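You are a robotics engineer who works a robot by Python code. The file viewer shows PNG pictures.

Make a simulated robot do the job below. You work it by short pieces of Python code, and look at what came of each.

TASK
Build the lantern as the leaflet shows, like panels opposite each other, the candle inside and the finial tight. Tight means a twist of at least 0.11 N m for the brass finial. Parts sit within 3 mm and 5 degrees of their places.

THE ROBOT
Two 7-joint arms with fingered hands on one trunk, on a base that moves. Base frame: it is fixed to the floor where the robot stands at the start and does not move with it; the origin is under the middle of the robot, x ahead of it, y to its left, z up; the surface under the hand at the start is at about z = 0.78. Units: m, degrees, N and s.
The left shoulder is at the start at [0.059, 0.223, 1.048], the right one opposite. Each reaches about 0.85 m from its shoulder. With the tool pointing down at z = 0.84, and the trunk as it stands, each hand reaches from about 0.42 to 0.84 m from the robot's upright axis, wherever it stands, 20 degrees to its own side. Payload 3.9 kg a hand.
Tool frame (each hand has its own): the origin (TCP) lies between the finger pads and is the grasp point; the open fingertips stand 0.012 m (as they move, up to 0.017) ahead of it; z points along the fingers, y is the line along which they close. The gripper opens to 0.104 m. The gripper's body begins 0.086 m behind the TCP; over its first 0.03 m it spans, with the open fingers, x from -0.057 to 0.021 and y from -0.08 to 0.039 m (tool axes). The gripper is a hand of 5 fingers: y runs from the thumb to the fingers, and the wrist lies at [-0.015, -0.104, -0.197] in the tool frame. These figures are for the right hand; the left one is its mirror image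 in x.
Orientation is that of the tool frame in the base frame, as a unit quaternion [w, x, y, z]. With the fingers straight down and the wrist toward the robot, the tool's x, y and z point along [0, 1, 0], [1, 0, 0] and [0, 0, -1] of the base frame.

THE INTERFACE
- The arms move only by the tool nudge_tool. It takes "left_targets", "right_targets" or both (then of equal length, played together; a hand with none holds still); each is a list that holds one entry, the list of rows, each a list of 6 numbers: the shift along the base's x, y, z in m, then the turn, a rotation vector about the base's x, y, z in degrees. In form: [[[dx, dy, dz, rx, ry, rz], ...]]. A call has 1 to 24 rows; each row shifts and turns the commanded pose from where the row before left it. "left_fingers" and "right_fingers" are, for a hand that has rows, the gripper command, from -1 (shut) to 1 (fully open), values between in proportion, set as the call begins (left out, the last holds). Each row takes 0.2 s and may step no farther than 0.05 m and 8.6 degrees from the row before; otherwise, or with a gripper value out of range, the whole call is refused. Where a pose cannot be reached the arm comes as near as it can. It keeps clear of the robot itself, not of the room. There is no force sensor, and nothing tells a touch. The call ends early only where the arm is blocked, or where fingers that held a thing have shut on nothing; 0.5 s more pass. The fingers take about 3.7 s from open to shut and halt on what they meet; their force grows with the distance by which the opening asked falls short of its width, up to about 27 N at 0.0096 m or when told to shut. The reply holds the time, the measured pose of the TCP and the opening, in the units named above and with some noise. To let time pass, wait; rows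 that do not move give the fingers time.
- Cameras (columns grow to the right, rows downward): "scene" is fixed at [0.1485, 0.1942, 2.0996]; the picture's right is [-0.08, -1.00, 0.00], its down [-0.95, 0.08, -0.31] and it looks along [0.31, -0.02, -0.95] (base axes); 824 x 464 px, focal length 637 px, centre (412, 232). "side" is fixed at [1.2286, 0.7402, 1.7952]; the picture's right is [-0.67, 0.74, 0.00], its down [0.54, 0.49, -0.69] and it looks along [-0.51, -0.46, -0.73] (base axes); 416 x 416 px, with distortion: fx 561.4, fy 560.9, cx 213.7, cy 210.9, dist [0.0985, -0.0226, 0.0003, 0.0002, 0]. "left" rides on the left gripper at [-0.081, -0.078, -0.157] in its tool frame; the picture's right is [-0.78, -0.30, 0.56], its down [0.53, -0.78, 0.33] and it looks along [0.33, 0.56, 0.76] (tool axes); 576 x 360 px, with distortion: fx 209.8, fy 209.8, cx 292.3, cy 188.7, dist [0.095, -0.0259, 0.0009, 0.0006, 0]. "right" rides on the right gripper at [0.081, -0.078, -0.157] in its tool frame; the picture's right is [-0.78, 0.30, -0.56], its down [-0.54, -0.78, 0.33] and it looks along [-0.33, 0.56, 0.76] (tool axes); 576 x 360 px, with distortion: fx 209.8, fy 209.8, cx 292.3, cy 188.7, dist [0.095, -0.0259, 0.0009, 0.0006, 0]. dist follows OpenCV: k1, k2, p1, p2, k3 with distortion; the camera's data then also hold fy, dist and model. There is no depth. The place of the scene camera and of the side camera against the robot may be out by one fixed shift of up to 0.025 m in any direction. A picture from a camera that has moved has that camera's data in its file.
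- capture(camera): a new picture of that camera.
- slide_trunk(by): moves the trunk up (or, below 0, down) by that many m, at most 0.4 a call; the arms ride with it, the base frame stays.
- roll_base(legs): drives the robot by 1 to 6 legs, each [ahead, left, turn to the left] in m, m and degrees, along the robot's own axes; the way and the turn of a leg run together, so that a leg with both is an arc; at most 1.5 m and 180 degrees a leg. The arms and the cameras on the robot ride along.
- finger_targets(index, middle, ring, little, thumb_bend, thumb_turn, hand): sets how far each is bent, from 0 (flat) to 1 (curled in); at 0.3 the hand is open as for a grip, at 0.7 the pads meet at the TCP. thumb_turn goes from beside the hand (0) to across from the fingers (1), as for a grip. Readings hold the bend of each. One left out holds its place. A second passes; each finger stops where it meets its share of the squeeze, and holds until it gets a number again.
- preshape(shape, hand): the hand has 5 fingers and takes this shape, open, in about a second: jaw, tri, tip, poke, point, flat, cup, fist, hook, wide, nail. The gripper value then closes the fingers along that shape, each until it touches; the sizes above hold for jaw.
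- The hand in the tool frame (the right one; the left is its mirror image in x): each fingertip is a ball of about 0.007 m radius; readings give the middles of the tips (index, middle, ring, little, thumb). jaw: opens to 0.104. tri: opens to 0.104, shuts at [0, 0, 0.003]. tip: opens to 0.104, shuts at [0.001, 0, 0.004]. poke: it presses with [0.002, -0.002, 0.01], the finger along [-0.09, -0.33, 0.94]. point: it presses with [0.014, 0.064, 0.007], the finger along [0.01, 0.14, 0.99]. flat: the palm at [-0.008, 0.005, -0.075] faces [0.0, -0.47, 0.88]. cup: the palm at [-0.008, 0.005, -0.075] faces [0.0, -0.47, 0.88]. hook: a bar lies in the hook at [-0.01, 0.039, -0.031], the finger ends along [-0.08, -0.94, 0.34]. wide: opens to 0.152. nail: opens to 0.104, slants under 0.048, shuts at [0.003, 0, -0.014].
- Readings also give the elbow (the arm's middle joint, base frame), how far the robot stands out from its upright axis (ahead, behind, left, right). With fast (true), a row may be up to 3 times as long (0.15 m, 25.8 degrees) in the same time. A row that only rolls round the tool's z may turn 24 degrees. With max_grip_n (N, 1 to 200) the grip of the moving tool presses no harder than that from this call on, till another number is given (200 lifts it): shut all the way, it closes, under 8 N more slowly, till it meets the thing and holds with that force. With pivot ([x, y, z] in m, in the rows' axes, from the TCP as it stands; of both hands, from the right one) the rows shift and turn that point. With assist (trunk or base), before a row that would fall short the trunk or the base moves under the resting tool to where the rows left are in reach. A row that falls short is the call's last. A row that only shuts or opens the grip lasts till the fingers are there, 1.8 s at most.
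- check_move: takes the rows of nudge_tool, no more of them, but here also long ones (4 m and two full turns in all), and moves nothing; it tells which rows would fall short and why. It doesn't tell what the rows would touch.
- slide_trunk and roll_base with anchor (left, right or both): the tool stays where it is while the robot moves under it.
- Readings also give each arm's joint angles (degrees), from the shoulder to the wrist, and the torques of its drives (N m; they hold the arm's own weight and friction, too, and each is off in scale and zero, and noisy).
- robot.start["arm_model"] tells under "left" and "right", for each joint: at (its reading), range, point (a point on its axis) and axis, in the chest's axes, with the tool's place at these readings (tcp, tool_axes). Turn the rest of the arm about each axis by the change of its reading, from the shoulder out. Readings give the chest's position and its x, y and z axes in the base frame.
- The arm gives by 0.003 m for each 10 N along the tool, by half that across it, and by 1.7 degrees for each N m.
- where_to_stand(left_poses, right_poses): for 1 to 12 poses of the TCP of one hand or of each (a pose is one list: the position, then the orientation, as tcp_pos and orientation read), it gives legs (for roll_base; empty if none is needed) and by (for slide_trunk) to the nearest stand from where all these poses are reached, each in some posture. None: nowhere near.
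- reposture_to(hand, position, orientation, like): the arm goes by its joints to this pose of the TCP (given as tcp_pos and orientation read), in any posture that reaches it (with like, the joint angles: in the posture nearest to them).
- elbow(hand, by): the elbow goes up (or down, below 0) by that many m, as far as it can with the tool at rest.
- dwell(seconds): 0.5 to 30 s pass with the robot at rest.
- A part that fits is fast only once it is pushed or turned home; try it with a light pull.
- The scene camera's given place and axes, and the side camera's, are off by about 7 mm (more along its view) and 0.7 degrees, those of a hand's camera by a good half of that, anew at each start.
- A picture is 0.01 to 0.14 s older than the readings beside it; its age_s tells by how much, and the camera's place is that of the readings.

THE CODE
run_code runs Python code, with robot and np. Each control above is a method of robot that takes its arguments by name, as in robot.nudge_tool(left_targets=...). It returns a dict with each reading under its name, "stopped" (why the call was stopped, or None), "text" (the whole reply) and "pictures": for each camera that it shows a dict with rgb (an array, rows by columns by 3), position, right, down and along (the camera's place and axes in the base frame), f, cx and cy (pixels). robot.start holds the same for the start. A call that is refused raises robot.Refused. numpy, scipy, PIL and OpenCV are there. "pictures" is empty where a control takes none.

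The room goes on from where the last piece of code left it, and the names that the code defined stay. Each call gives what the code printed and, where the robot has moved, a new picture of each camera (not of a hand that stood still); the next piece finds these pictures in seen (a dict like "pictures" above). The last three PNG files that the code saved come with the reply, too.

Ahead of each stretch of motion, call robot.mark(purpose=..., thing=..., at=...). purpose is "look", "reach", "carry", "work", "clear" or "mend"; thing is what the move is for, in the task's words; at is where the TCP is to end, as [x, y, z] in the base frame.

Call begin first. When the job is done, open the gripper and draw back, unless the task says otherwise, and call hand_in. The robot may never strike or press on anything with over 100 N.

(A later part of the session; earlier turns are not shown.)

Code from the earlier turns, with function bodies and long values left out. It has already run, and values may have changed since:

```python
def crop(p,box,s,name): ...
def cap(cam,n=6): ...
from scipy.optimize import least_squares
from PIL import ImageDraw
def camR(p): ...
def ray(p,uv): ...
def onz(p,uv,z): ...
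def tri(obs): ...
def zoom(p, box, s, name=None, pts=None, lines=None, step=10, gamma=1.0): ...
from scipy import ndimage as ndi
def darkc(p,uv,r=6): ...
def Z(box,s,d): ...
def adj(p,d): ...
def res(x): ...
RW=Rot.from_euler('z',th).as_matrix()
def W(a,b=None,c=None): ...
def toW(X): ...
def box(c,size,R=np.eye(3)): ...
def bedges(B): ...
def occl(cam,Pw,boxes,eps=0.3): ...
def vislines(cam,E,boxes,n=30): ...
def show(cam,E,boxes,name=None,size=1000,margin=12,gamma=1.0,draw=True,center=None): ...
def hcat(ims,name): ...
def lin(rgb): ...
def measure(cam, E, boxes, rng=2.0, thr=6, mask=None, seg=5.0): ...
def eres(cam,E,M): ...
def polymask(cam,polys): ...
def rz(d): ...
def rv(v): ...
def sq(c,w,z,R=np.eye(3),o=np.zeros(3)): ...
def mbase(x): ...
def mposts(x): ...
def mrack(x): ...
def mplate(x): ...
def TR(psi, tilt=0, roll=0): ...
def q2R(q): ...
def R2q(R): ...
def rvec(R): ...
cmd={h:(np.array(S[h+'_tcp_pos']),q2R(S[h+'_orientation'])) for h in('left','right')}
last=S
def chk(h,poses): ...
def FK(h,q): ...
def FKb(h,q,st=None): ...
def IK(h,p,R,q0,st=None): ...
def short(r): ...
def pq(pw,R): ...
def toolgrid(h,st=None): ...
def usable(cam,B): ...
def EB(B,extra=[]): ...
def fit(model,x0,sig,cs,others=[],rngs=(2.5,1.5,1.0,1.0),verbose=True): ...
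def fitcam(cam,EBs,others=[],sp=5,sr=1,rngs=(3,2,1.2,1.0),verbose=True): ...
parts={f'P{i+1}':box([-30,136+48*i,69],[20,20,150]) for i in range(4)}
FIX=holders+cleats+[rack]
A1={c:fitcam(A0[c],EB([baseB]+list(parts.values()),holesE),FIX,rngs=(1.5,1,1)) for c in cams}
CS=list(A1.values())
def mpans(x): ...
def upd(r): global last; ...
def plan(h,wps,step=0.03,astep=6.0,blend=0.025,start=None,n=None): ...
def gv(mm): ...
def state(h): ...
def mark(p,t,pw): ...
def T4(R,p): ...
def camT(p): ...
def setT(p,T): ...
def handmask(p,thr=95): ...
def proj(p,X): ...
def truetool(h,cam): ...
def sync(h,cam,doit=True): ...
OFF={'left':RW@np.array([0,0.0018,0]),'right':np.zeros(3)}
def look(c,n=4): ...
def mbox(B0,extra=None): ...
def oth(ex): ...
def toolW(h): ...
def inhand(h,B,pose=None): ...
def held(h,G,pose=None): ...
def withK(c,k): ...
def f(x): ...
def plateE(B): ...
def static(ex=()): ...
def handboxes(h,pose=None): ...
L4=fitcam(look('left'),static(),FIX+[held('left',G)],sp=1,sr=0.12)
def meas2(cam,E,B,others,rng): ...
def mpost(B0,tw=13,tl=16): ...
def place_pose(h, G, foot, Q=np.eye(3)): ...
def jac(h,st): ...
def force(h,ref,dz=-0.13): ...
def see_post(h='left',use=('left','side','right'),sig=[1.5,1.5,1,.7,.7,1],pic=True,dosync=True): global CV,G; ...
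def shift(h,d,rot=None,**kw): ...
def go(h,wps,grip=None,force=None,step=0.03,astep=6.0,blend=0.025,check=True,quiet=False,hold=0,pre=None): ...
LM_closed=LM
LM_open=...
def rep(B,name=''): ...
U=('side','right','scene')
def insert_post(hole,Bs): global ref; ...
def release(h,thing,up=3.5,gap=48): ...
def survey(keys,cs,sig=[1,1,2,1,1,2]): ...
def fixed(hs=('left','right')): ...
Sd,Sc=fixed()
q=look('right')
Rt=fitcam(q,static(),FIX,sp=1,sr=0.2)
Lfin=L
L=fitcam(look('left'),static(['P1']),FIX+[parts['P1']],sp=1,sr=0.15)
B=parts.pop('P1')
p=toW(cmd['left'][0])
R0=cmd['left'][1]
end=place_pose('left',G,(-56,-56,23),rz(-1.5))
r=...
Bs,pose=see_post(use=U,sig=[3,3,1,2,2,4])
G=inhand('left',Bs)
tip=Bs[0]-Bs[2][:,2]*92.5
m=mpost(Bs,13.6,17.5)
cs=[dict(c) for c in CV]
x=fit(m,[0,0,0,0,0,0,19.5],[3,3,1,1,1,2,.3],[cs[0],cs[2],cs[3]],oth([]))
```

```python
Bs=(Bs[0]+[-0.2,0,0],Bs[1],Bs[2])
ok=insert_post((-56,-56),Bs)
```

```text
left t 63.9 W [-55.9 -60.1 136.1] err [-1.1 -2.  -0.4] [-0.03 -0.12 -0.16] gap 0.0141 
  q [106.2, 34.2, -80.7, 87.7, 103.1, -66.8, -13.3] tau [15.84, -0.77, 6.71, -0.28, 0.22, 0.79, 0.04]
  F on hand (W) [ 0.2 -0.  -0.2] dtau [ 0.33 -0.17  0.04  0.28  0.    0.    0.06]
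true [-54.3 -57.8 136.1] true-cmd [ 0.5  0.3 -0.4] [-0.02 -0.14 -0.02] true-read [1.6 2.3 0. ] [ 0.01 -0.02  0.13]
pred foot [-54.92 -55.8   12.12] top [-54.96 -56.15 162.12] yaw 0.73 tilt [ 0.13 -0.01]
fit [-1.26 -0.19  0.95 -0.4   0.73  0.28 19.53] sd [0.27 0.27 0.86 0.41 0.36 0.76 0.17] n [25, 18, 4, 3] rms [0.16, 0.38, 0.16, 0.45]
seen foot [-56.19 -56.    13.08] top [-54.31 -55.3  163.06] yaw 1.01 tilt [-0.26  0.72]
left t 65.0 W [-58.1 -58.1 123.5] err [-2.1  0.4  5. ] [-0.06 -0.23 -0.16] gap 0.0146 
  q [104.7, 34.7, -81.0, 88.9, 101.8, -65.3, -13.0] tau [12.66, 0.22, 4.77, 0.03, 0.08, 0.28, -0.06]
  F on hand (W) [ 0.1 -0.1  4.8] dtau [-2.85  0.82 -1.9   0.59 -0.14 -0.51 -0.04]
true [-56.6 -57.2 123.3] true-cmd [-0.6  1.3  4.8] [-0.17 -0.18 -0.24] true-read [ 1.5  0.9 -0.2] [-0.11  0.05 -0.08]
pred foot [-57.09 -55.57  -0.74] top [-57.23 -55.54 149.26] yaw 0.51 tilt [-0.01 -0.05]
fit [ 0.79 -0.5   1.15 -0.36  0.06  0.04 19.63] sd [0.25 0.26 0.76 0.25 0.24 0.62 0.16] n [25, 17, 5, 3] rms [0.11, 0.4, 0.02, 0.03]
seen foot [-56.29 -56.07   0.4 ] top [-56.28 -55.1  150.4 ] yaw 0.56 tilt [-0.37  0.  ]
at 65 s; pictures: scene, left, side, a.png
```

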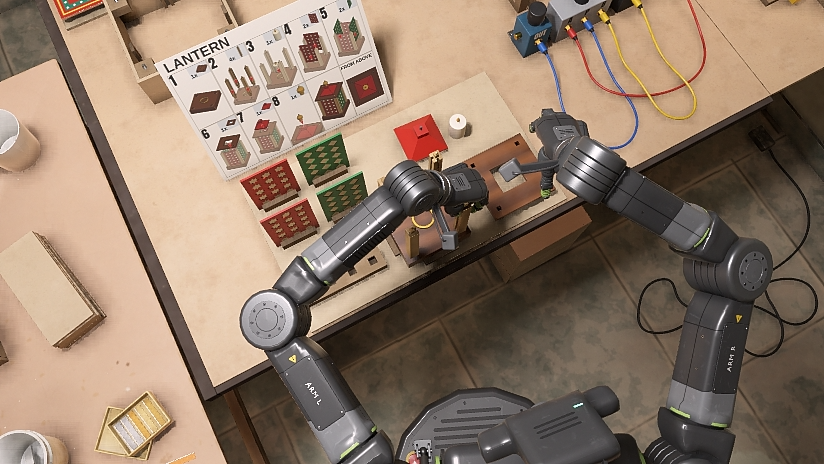

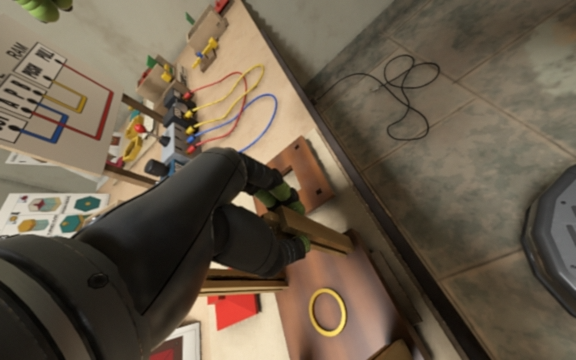

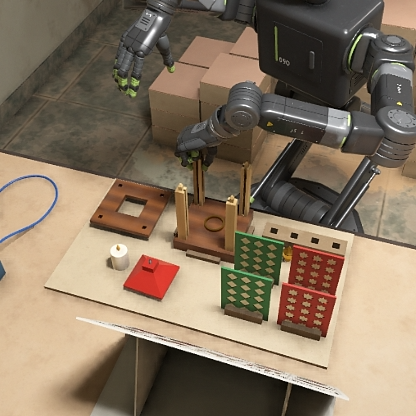

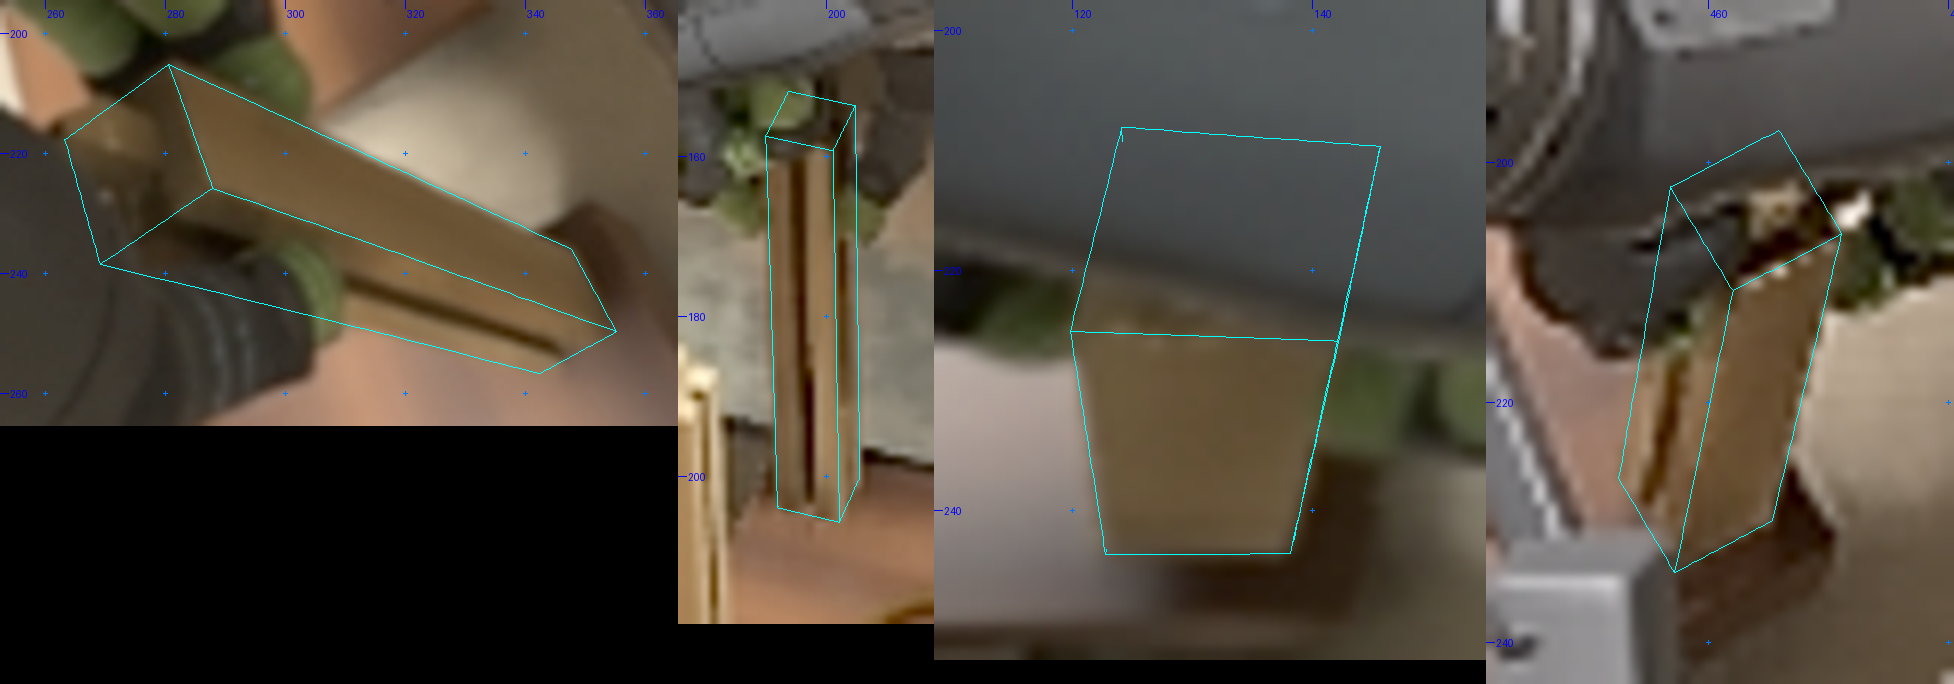

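```python
parts['NR']=box([-56,-56,75],[20,20,150])
def circ(c,r,n=48,R=np.eye(3)):
    t=np.linspace(0,2*np.pi,n,endpoint=False); return np.array(c)+np.stack([r*np.cos(t),r*np.sin(t),0*t],1)@R.T
def ptmeas(cam,P,T,rng,thr=5):
    # points with tangents -> measured uv + normal
    if 'F' not in cam: cam['F']=[ndi.spline_filter(cam['rgb'][...,k].astype(float),3) for k in range(3)]
    uv=proj(cam,W(P)); d=proj(cam,W(P+T*0.1))-uv; d/=np.linalg.norm(d,axis=1)[:,None]; nn=np.stack([-d[:,1],d[:,0]],1)
    ss=np.arange(-rng-0.5,rng+0.51,0.1); out=[]; H,Wd=cam['rgb'].shape[:2]
    for i in range(len(P)):
        if uv[i].min()<3 or uv[i,0]>Wd-4 or uv[i,1]>H-4: continue
        if cam.get('mask') is not None and cam['mask'][int(round(uv[i,1])),int(round(uv[i,0]))]: continue
        Gd=uv[i]+ss[:,None]*nn[i]
        pr=np.stack([ndi.map_coordinates(F,[Gd[:,1],Gd[:,0]],order=3,prefilter=False) for F in cam['F']],1)
        g=np.linalg.norm(pr[10:]-pr[:-10],axis=1)/1.73; s=ss[5:-5]
        pk=[k for k in range(1,len(g)-1) if g[k]>=g[k-1] and g[k]>g[k+1] and g[k]>thr]
        if pk:
            k=max(pk,key=lambda k:g[k]*np.exp(-0.5*(s[k]/rng)**2)); out.append((i,nn[i],uv[i]+s[k]*nn[i],min(1,g[k]/15)))
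    return out
def cylpts(cam,foot,r,h,R=np.eye(3)):
    foot=np.array(foot,float); o=(toW(cam['position'])-foot)@R; a0=np.arctan2(o[1],o[0]); al=np.arccos(min(0.99,r/np.hypot(o[0],o[1])))
    P=[];T=[]
    for t in np.linspace(0,2*np.pi,28,endpoint=False): P.append([r*np.cos(t),r*np.sin(t),h]);T.append([-np.sin(t),np.cos(t),0])
    for t in a0+np.linspace(-al,al,12)*0.9: P.append([r*np.cos(t),r*np.sin(t),0]);T.append([-np.sin(t),np.cos(t),0])
    for t in(a0-al,a0+al):
        for z in np.linspace(0.1,0.9,7)*h: P.append([r*np.cos(t),r*np.sin(t),z]);T.append([0,0,1])
    return foot+np.array(P)@R.T,np.array(T,float)@R.T
def fitpts(fn,x0,sig,cs,boxes=[],rngs=(3,2,1.2,1),verbose=True):
    x0=np.array(x0,float);x=x0.copy();sig=np.array(sig,float)
    for rng in rngs:
        Ms=[]
        for c in cs:
            P,T=fn(c,x); v=occl(c,P,boxes+c.get('occ',[])); Ms.append([m for m in ptmeas(c,P,T,rng) if v[m[0]]])
        def f(x):
            r=[(x-x0)/sig]
            for c,M in zip(cs,Ms):
                if M:
                    uv=proj(c,W(fn(c,x)[0])); r.append(np.array([(uv[i]-q)@n*w/0.3 for i,n,q,w in M]))
            return np.concatenate(r)
        s=least_squares(f,x,loss='cauchy',f_scale=1.5);x=s.x
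    if verbose: print('fit',np.round(x,2),'sd',np.round(np.sqrt(np.diag(np.linalg.pinv(s.jac.T@s.jac))),2),[len(M) for M in Ms])
    return x
def showpts(c,P,size=500,margin=8,gamma=1):
    uv=proj(c,W(P));H,Wd=c['rgb'].shape[:2]
    bx=(max(0,int(uv[:,0].min()-margin)),max(0,int(uv[:,1].min()-margin)),min(Wd,int(uv[:,0].max()+margin)),min(H,int(uv[:,1].max()+margin)))
    s=max(1,int(size/max(bx[2]-bx[0],bx[3]-bx[1]))); im=zoom(c,bx,s,step=1000,gamma=gamma); d=ImageDraw.Draw(im)
    for u,v in uv: x,y=(u-bx[0]+.5)*s,(v-bx[1]+.5)*s; d.ellipse([x-1,y-1,x+1,y+1],fill=(0,200,255))
    return im
cs=CS+[L4]
fc=lambda c,x:cylpts(c,[x[0],x[1],-26],x[2],x[3])
xc=fitpts(fc,[154,-170,18,48],[3,3,3,4],cs)
hcat([showpts(c,fc(c,xc)[0],380) for c in cs],'a.png')
def fr(c,x):
    t=np.linspace(0,2*np.pi,40,endpoint=False);T=np.stack([-np.sin(t),np.cos(t),0*t],1)
    return np.vstack([circ([x[0],x[1],x[4]],x[2],40),circ([x[0],x[1],x[4]],x[3],40)]),np.vstack([T,T])
xr=fitpts(fr,[0,0,21,25,4],[3]*5,cs,rngs=(1.5,1,1))
hcat([showpts(c,fr(c,xr)[0],380) for c in cs],'b.png')
hcat([show(c,[],[],size=600,margin=4,center=[[22+sa*18,183+sb*18,z] for sa in(1,-1) for sb in(1,-1) for z in(-26,15)]) for c in (Lfin,CV[3],A1['side'])],'c.png')
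```

```text
fit [ 154.01 -169.62   18.94   46.07] sd [0.11 0.1  0.06 0.15] [53, 53, 53, 48, 50]
fit [ 1.51  0.34 19.85 24.5   3.32] sd [0.06 0.06 0.06 0.05 0.13] [80, 78, 53, 80, 80]
at 65 s; pictures: a.png, b.png, c.png
```

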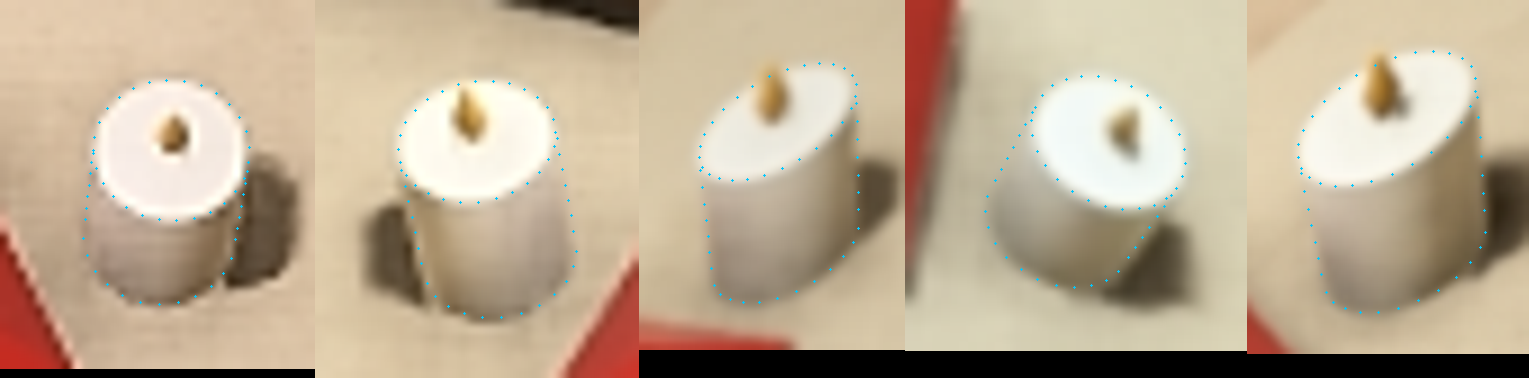

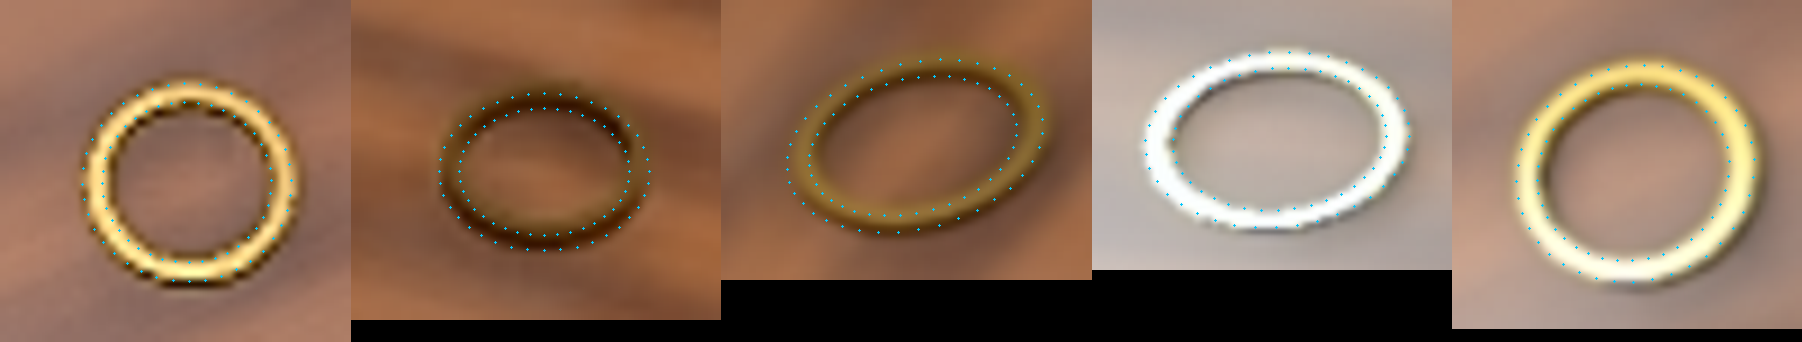

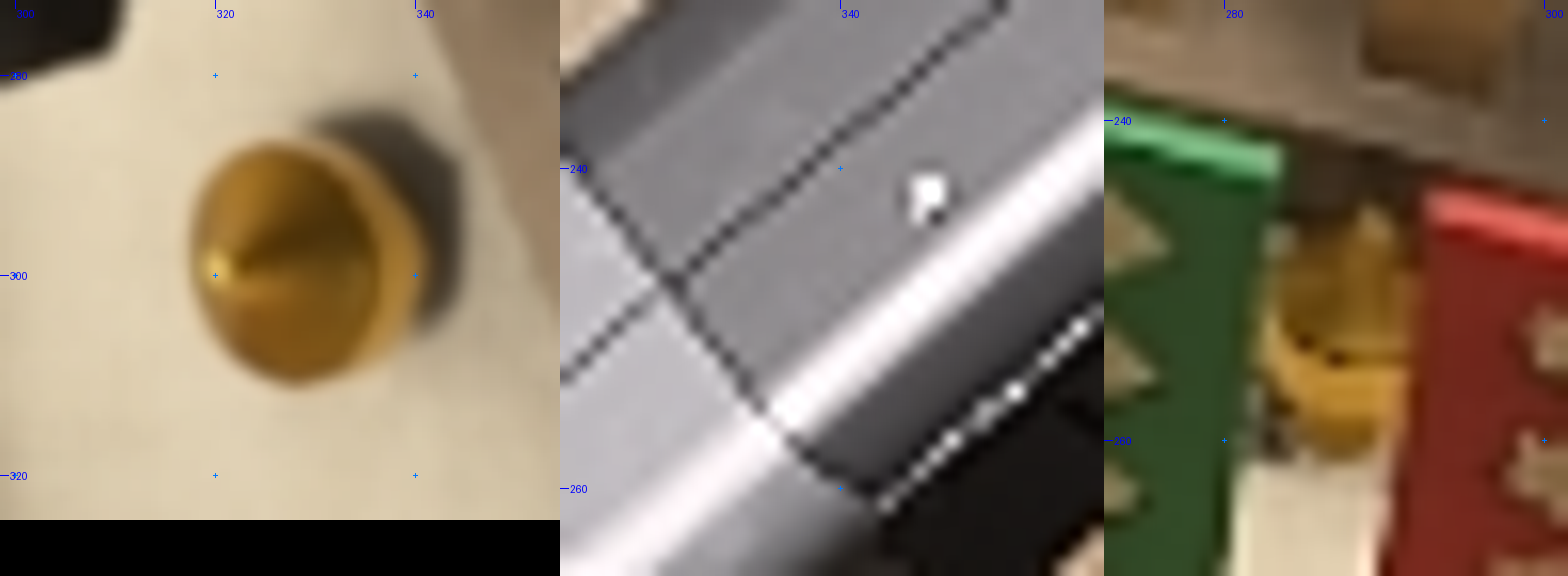

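```python
def chkb(h,seq,b):
    Rb=rz(b[2]); t=np.array([b[0],b[1],0]); return short(chk(h,[(Rb.T@(W(p)-t),Rb.T@R) for p,R in seq]))
print(np.round(RW.T@TR(0,0,8)@np.array([-15,-104,-197.]),1))
tests={'Rcandle':('right',[((154,-170,100),TR(-20,0,-8)),((154,-170,8),TR(-20,0,-8))]),
'Rcandle0':('right',[((154,-170,100),TR(0,0,-8)),((154,-170,8),TR(0,0,-8))]),
'Rring':('right',[((0,0,240),TR(0,0,-8)),((0,0,36),TR(0,0,-8))]),
'Rplate':('right',[((-52,-200,100),TR(0)),((-52,-200,-8),TR(0)),((-52,-200,200),TR(0)),((-52,10,200),TR(0))]),
'Rroof':('right',[((172,-87,120),TR(-4)),((172,-87,20),TR(-4)),((172,-87,250),TR(-4)),((0,0,250),TR(0))]),
'Lcandle':('left',[((154,-170,200),TR(-50,0,8)),((154,-170,8),TR(-50,0,8))]),
'Lred':('left',[((105,250,200),TR(0)),((105,250,95),TR(0)),((105,250,320),TR(0)),((-56,0,310),TR(0)),((-56,0,120),TR(0))]),
'Lgreen':('left',[((200,130,200),TR(0)),((200,130,95),TR(0)),((200,130,320),TR(0)),((0,-56,310),TR(-90)),((0,-56,120),TR(-90))]),
'Lgreen2':('left',[((0,56,310),TR(-90)),((0,56,120),TR(-90))]),
'Lfin':('left',[((22,183,100),TR(-45)),((22,183,-5),TR(-45))]),
'Lscrew':('left',[((0,0,230),TR(45)),((0,0,230),TR(-45)),((0,0,230),TR(-135))])}
for b in[(0,0,0),(0.08,0,0),(0.11,0,0),(0.06,0,10),(0.08,-0.03,12),(0.08,0,15),(0.09,-0.05,20)]:
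    print(b,{k:chkb(h,s,b) for k,(h,s) in tests.items()})
print(onz(A1['scene'],(465,388),0.2),onz(A1['scene'],(465,388),0.3),toW(onz(A1['scene'],(430,283),0.78)),onz(A1['scene'],(520,265),0.0),onz(A1['scene'],(520,265),0.25))
```

```text
[-104.   -42.3  193. ]
(0, 0, 0) {'Rcandle': ' the arm is stretched; s', 'Rcandle0': ' joint 7 at its end (1 i', 'Rring': ' the arm would meet the ', 'Rplate': ' the arm would meet the ', 'Rroof': ' the arm is stretched; s', 'Lcandle': ' the arm is stretched; s', 'Lred': 'ok', 'Lgreen': 'ok', 'Lgreen2': 'ok', 'Lfin': 'ok', 'Lscrew': 'ok'}
(0.08, 0, 0) {'Rcandle': ' the arm would meet the ', 'Rcandle0': ' the arm would meet the ', 'Rring': ' the arm would meet the ', 'Rplate': ' the arm would meet the ', 'Rroof': ' the arm would meet the ', 'Lcandle': 'ok', 'Lred': 'ok', 'Lgreen': 'ok', 'Lgreen2': 'ok', 'Lfin': 'ok', 'Lscrew': 'ok'}
(0.11, 0, 0) {'Rcandle': ' the arm would meet the ', 'Rcandle0': ' the arm would meet the ', 'Rring': ' the arm would meet the ', 'Rplate': 'ok', 'Rroof': ' the arm would meet the ', 'Lcandle': 'ok', 'Lred': 'ok', 'Lgreen': 'ok', 'Lgreen2': 'ok', 'Lfin': 'ok', 'Lscrew': 'ok'}
(0.06, 0, 10) {'Rcandle': 'ok', 'Rcandle0': 'ok', 'Rring': 'ok', 'Rplate': 'ok', 'Rroof': ' the arm is stretched; s', 'Lcandle': ' the arm would meet the ', 'Lred': 'ok', 'Lgreen': 'ok', 'Lgreen2': 'ok', 'Lfin': 'ok', 'Lscrew': ' the arm would meet the '}
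(0.08, -0.03, 12) {'Rcandle': 'ok', 'Rcandle0': 'ok', 'Rring': 'ok', 'Rplate': 'ok', 'Rroof': 'ok', 'Lcandle': ' the arm would meet the ', 'Lred': 'ok', 'Lgreen': 'ok', 'Lgreen2': 'ok', 'Lfin': 'ok', 'Lscrew': ' the arm would meet the '}
(0.08, 0, 15) {'Rcandle': 'ok', 'Rcandle0': 'ok', 'Rring': 'ok', 'Rplate': 'ok', 'Rroof': 'ok', 'Lcandle': ' the arm would meet the ', 'Lred': 'ok', 'Lgreen': 'ok', 'Lgreen2': 'ok', 'Lfin': 'ok', 'Lscrew': ' the arm would meet the '}
(0.09, -0.05, 20) {'Rcandle': 'ok', 'Rcandle0': 'ok', 'Rring': 'ok', 'Rplate': 'ok', 'Rroof': 'ok', 'Lcandle': ' the arm would meet the ', 'Lred': 'ok', 'Lgreen': 'ok', 'Lgreen2': 'ok', 'Lfin': 'ok', 'Lscrew': ' the arm would meet the '}
[0.2636 0.0285 0.2   ] [0.2577 0.0369 0.3   ] [-123.6437   48.86    -38.9067] [ 0.6671 -0.2111  0.    ] [ 0.6057 -0.1636  0.25  ]
at 65 s; pictures: scene, side
```

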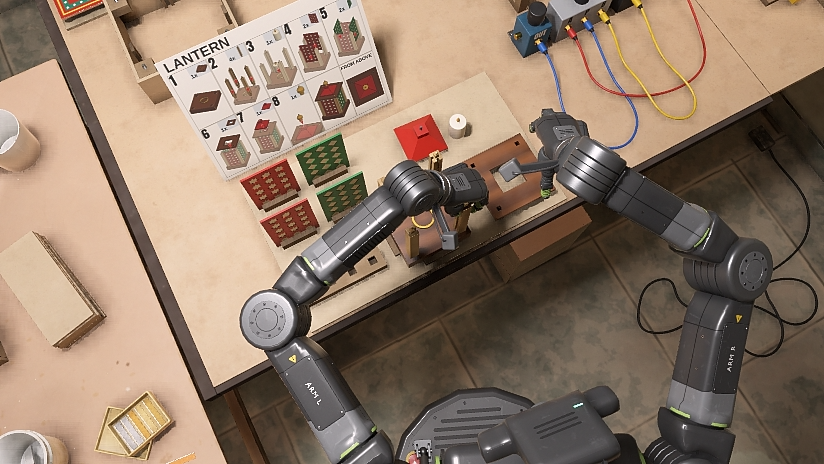

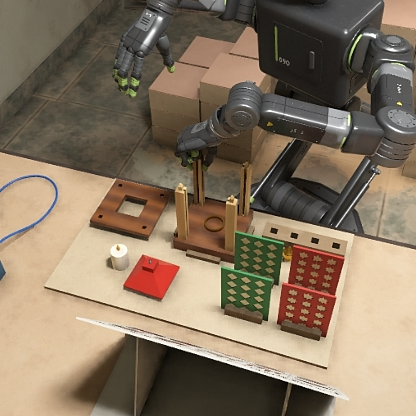

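```python
Sd=look('side')
zoom(Sd,(130,0,416,240),5,'a.png',step=20,gamma=0.7,lines=[circ([0,0,z],0.26,40)[list(range(40))+[0]] for z in(0.0,0.25)])
for uv,z in(((252,166),0),((268,140),0),((283,137),0),((154,140),0),((256,92),0.33),((270,62),0.33)): print(uv,onz(Sd,uv,z))
for b in[(0.07,0,12),(0.08,0,10),(0.08,0.01,12)]:
    print(b,{k:chkb(h,s,b) for k,(h,s) in tests.items()})
```

```text
(252, 166) [-0.3438 -0.4667  0.    ]
(268, 140) [-0.5424 -0.5296  0.    ]
(283, 137) [-0.6102 -0.4888  0.    ]
(154, 140) [-0.1627 -0.9465  0.    ]
(256, 92) [-0.439  -0.5444  0.33  ]
(270, 62) [-0.6656 -0.647   0.33  ]
(0.07, 0, 12) {'Rcandle': 'ok', 'Rcandle0': 'ok', 'Rring': 'ok', 'Rplate': 'ok', 'Rroof': 'ok', 'Lcandle': ' the arm would meet the ', 'Lred': 'ok', 'Lgreen': 'ok', 'Lgreen2': 'ok', 'Lfin': 'ok', 'Lscrew': ' the arm would meet the '}
(0.08, 0, 10) {'Rcandle': 'ok', 'Rcandle0': 'ok', 'Rring': 'ok', 'Rplate': 'ok', 'Rroof': 'ok', 'Lcandle': ' the arm would meet the ', 'Lred': 'ok', 'Lgreen': 'ok', 'Lgreen2': 'ok', 'Lfin': 'ok', 'Lscrew': ' the arm would meet the '}
(0.08, 0.01, 12) {'Rcandle': 'ok', 'Rcandle0': 'ok', 'Rring': 'ok', 'Rplate': 'ok', 'Rroof': 'ok', 'Lcandle': ' the arm would meet the ', 'Lred': 'ok', 'Lgreen': 'ok', 'Lgreen2': 'ok', 'Lfin': 'ok', 'Lscrew': ' the arm would meet the '}
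at 65 s; pictures: scene, side, a.png
```

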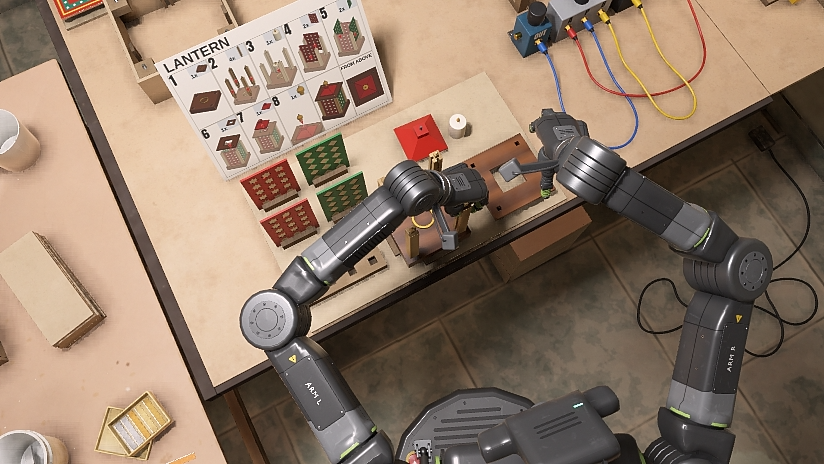

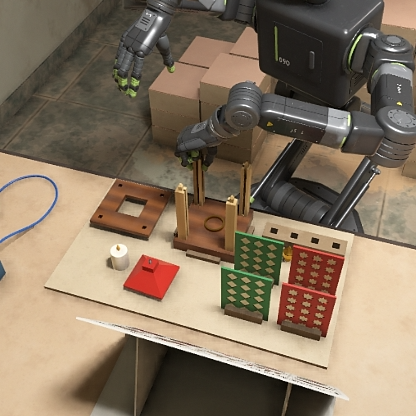

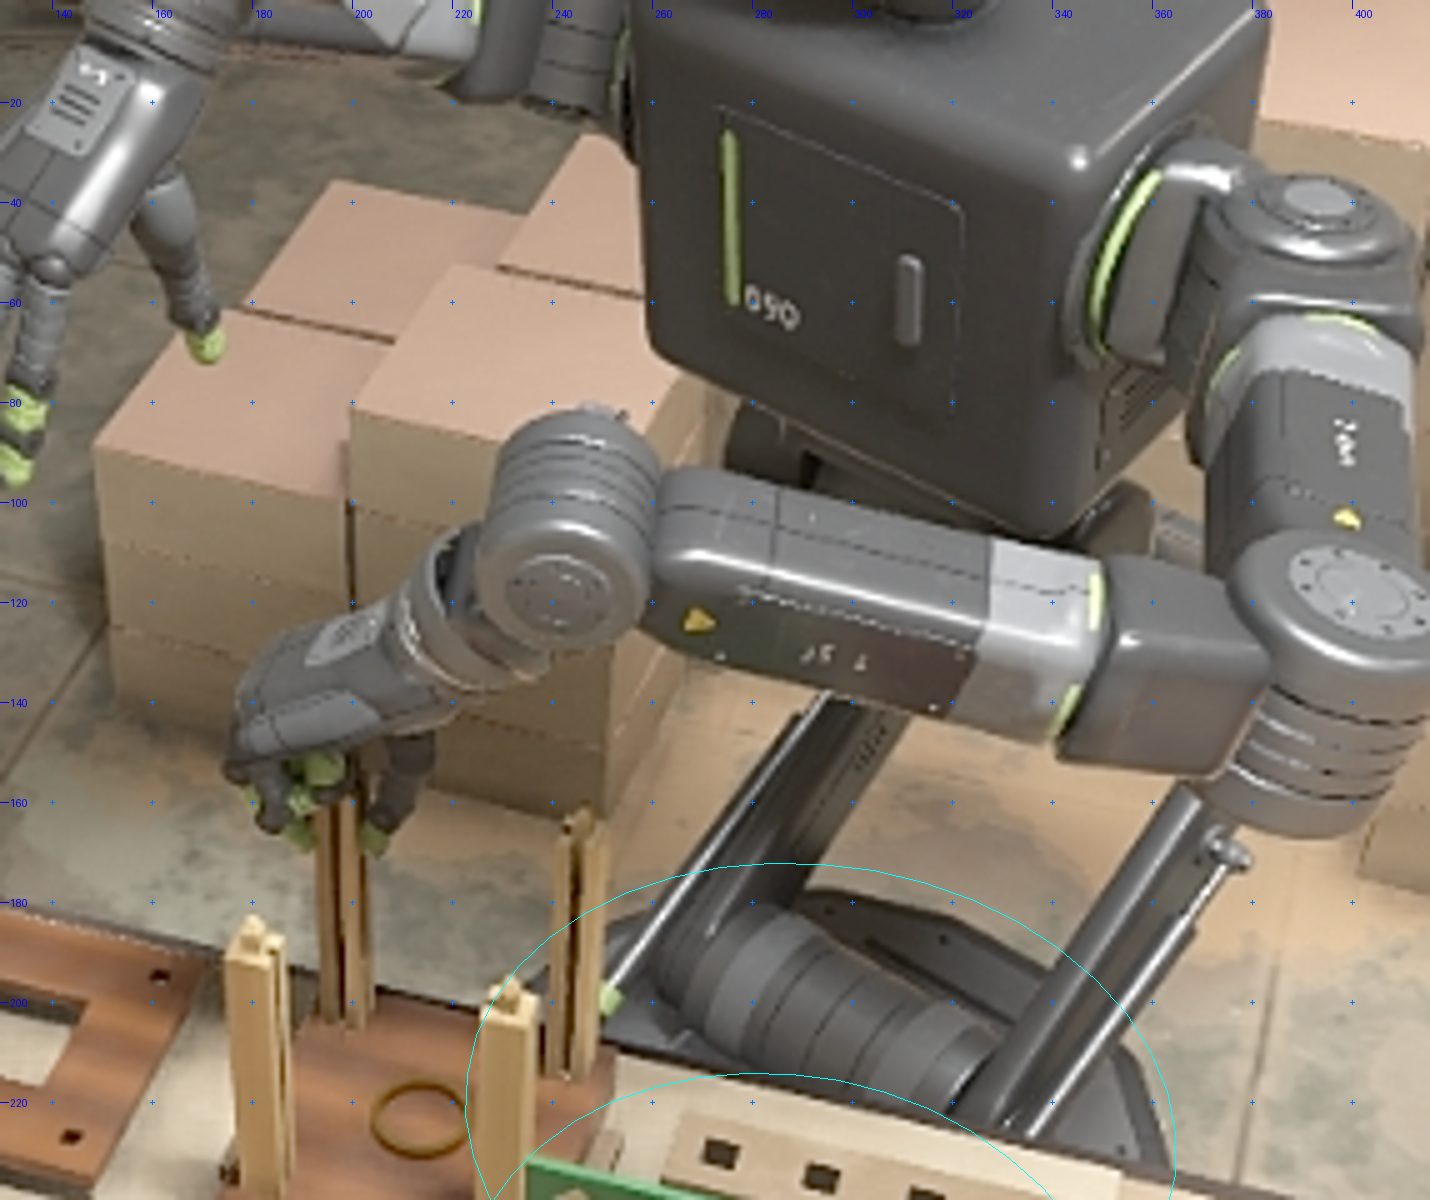

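```python
release('left','post',4.6)
p=toW(cmd['left'][0]);R0=cmd['left'][1]
Rb=rz(12); tb=np.array([0.0794,0.0084,0])
pw=toW(Rb.T@(W(105,250,225)-tb)); print(pw)
mark('clear','post',pw)
go('left',[((p[0],p[1]+1,215),R0),(pw,TR(-12))],blend=0.02,astep=7)
LM=LM_open
L=fitcam(look('left'),static(),FIX,sp=1.5,sr=0.15); sync('left',L)
Sd,Sc=fixed(); q=look('right'); q['occ']=handboxes('left'); Rt=fitcam(q,static(),FIX,sp=1,sr=0.2)
_=survey(['NL','FL','FR','NR'],[L,Sd,Sc,Rt])
cen=[[sa*75,sb*75,z] for sa in(1,-1) for sb in(1,-1) for z in(0,165)]
hcat([show(c,[],[],size=800,margin=4,center=cen) for c in (Sc,Sd)],'a.png');hcat([show(c,[],[],size=800,margin=4,center=cen) for c in (L,Rt)],'b.png')
```

```text
[ 49.0705 143.4526 225.    ]
left t 70.7 W [ 47.9 143.4 225.2] err [-1.1 -0.1  0.2] [ 0.36  0.05 -0.17] gap 0.047 
  q [128.1, 52.9, -92.6, 96.7, 78.6, -86.8, 54.4] tau [12.22, -3.71, 6.3, -1.86, -0.6, 0.45, -0.01]
cam [ 0.38  0.42  0.58 -0.18  0.03  0.04] sd [0.16 0.14 0.2  0.03 0.03 0.02] 252 med 0.2
true [ 49.3 144.2 225. ] true-cmd [0.3 0.8 0. ] [ 0.2   0.16 -0.14] true-read [ 1.4  0.9 -0.2] [-0.15  0.1   0.04]
cam [ 0.6  -2.87 -1.35  0.01  0.06  0.01] sd [0.31 0.39 0.21 0.05 0.04 0.03] 242 med 0.183
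NL foot [-56.26  55.84   0.42] top [-56.02  56.06 150.42] yaw 0.48 tilt [-0.08  0.09]
FL foot [56.24 56.02  0.15] top [ 55.81  56.05 150.15] yaw 1.23 tilt [-0.01 -0.16]
FR foot [ 56.13 -56.01  -0.01] top [ 55.86 -55.58 149.99] yaw 0.99 tilt [-0.16 -0.1 ]
NR foot [-55.78 -55.77   0.99] top [-56.14 -55.5  150.99] yaw 1.16 tilt [-0.1  -0.14]
at 71 s; pictures: scene, left, side, a.png, b.png
```

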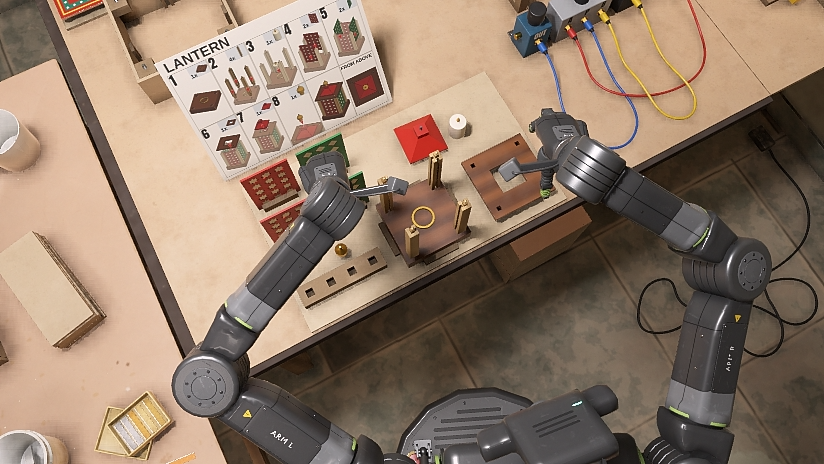

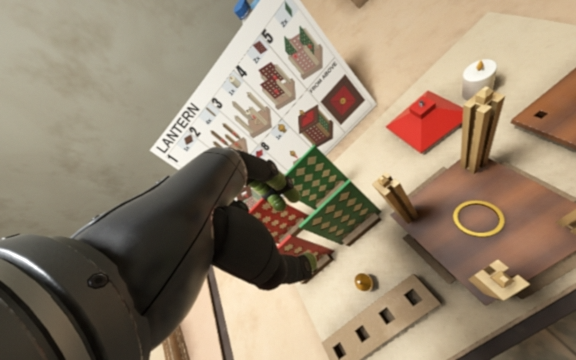

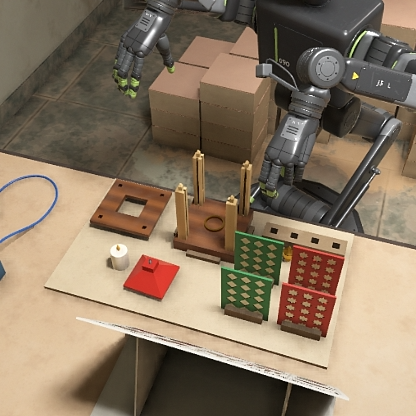

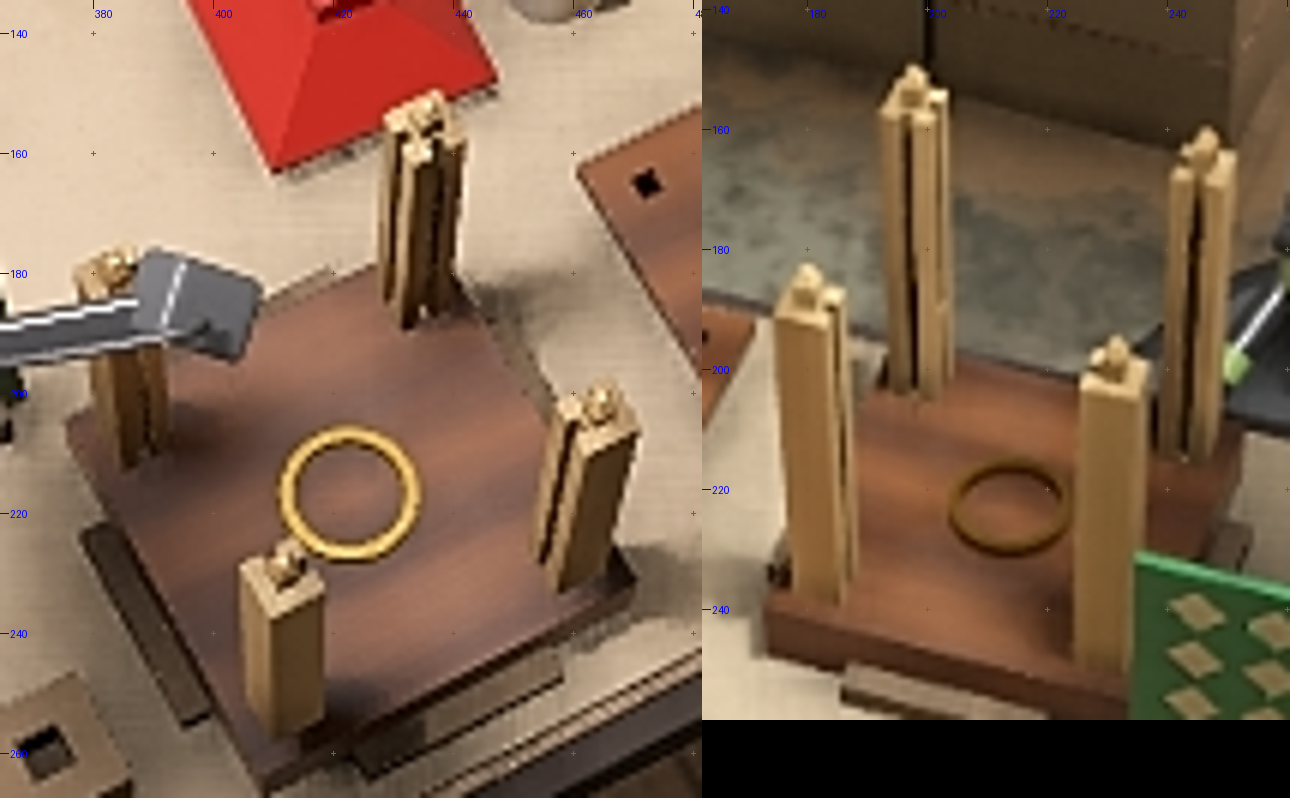

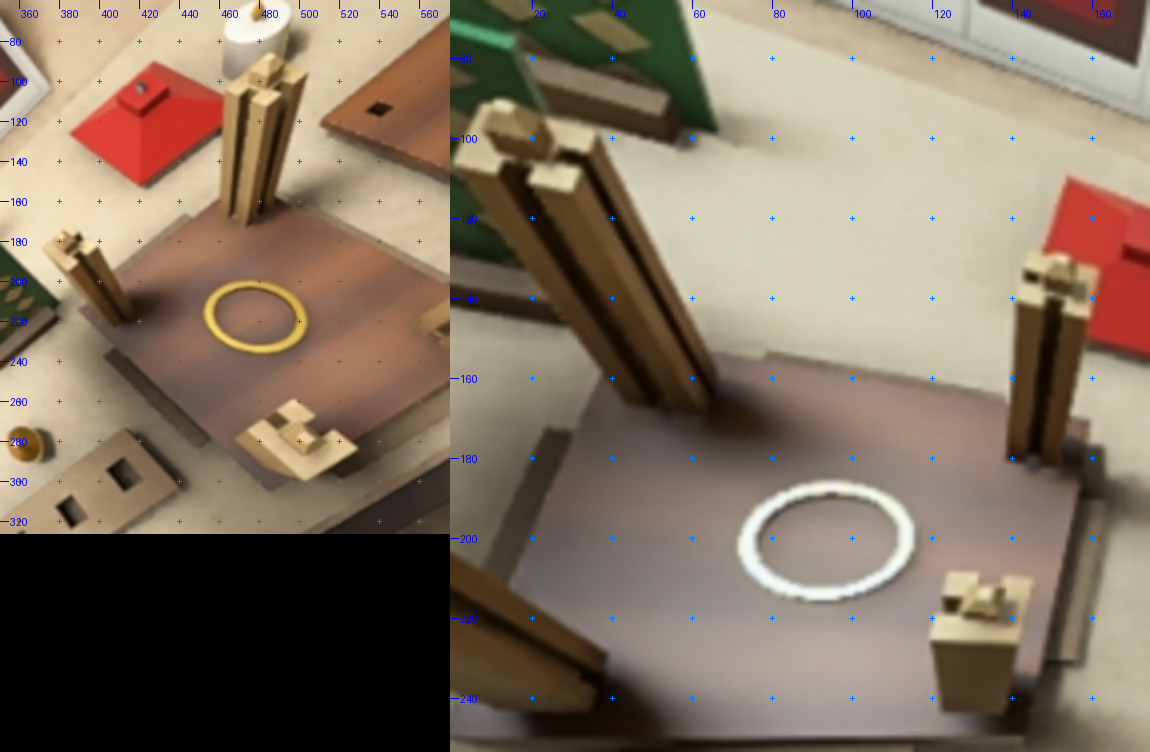

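```python
Lposts,Rposts,Scposts,Sdposts=L,Rt,Sc,Sd
mark('reach','candle',(154,-170,10))
r=upd(robot.roll_base(legs=[[0.08,0,12]])); print(r['text'])
for h in('left','right'):
    p,R=toolgrid(h); cmd[h]=(p+OFF[h],R)
RM_open=[[(576-u+4,v) for u,v in [(0,230),(100,226),(160,180),(212,140),(245,143),(275,155),(293,172),(293,186),(262,200),(335,290),(330,320),(215,275),(180,340),(150,360),(0,360)]]]
RM=RM_open
_look=look
def look(c,n=4):
    q=_look(c,n)
    if c=='right': q['mask']=polymask(q,RM)
    return q
q=look('left'); q['occ']=handboxes('right'); L=fitcam(q,static(),FIX,sp=4,sr=0.5,rngs=(5,3,2,1.2,1)); sync('left',L)
q=look('right'); q['occ']=handboxes('left'); Rt=fitcam(q,static(),FIX,sp=4,sr=0.5,rngs=(5,3,2,1.2,1)); sync('right',Rt)
E,B=static(); show(Rt,E,B+FIX,'a.png',1200); show(L,E,B+FIX,'b.png',1200)
```

```text
time_s: 72.6
left_tcp_pos: [0.5746, 0.4042, 1.0439]
left_orientation: [-0.004, 0.545, 0.838, 0.0]
left_finger_gap: 0.047
left_shape: tri
left_bend: [0.51, 0.51, 0.95, 0.96, 0.53, 1.0]
left_fingertips: [[-0.0093, 0.0308, 0.004], [0.0086, 0.0311, 0.0044], [0.0247, -0.007, -0.0564], [0.0362, -0.0094, -0.0612], [-0.0003, -0.0315, 0.0038]]
left_joint angles: [128.0, 52.9, -92.5, 96.7, 78.5, -86.8, 54.4]
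left_joint torques: [12.17, -3.52, 5.81, -2.18, -0.63, 0.5, -0.03]
left_elbow: [0.2249, 0.5229, 1.1466]
right_tcp_pos: [0.6486, 0.0701, 1.1189]
right_orientation: [0.0, 0.631, 0.776, -0.002]
right_finger_gap: 0.1037
right_shape: jaw
right_bend: [0.3, 0.3, 0.3, 0.3, 0.3, 0.97]
right_fingertips: [[0.0059, 0.0577, 0.0025], [-0.0118, 0.0595, 0.0039], [-0.028, 0.0592, 0.0002], [-0.0427, 0.0566, -0.019], [-0.0003, -0.059, 0.0018]]
right_joint angles: [118.8, 17.8, -66.3, 79.9, -110.7, 103.9, -124.1]
right_joint torques: [17.11, 0.03, 4.57, -1.76, -0.59, -0.58, -0.14]
right_elbow: [0.4937, -0.2181, 1.1608]
trunk travel left (down, up): [-0.172, 0.22]
robot x, y, heading: [0.0813, 0.0132, 11.7]
stands out: [0.645, 0.425, 0.542, 0.382]
chest position: [0.1005, 0.0132, 1.0532]
chest axes: [[0.964, 0.2015, -0.1733], [-0.2047, 0.9788, -0.001], [0.1694, 0.0364, 0.9849]]
cam [-4.51  0.76 -1.55 -0.04 -1.09 -0.07] sd [0.37 0.55 0.21 0.08 0.07 0.04] 183 med 0.104
true [103.3 248.2 223.7] true-cmd [-1.   1.1 -0.8] [-0.48 -0.98 -0.07] true-read [ 0.2  2.1 -1.2] [-0.48 -0.98 -0.07]
cam [-1.87 -0.96 -0.63  0.02 -0.29  0.12] sd [0.34 0.21 0.17 0.03 0.05 0.02] 316 med 0.268
true [ 32.8 -88.1 299.4] true-cmd [-1.1 -0.3 -0.2] [-0.11 -0.27  0.12] true-read [ 0.1  0.7 -0.6] [-0.11 -0.27  0.12]
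at 73 s; pictures: scene, right, left, side, a.png, b.png
```

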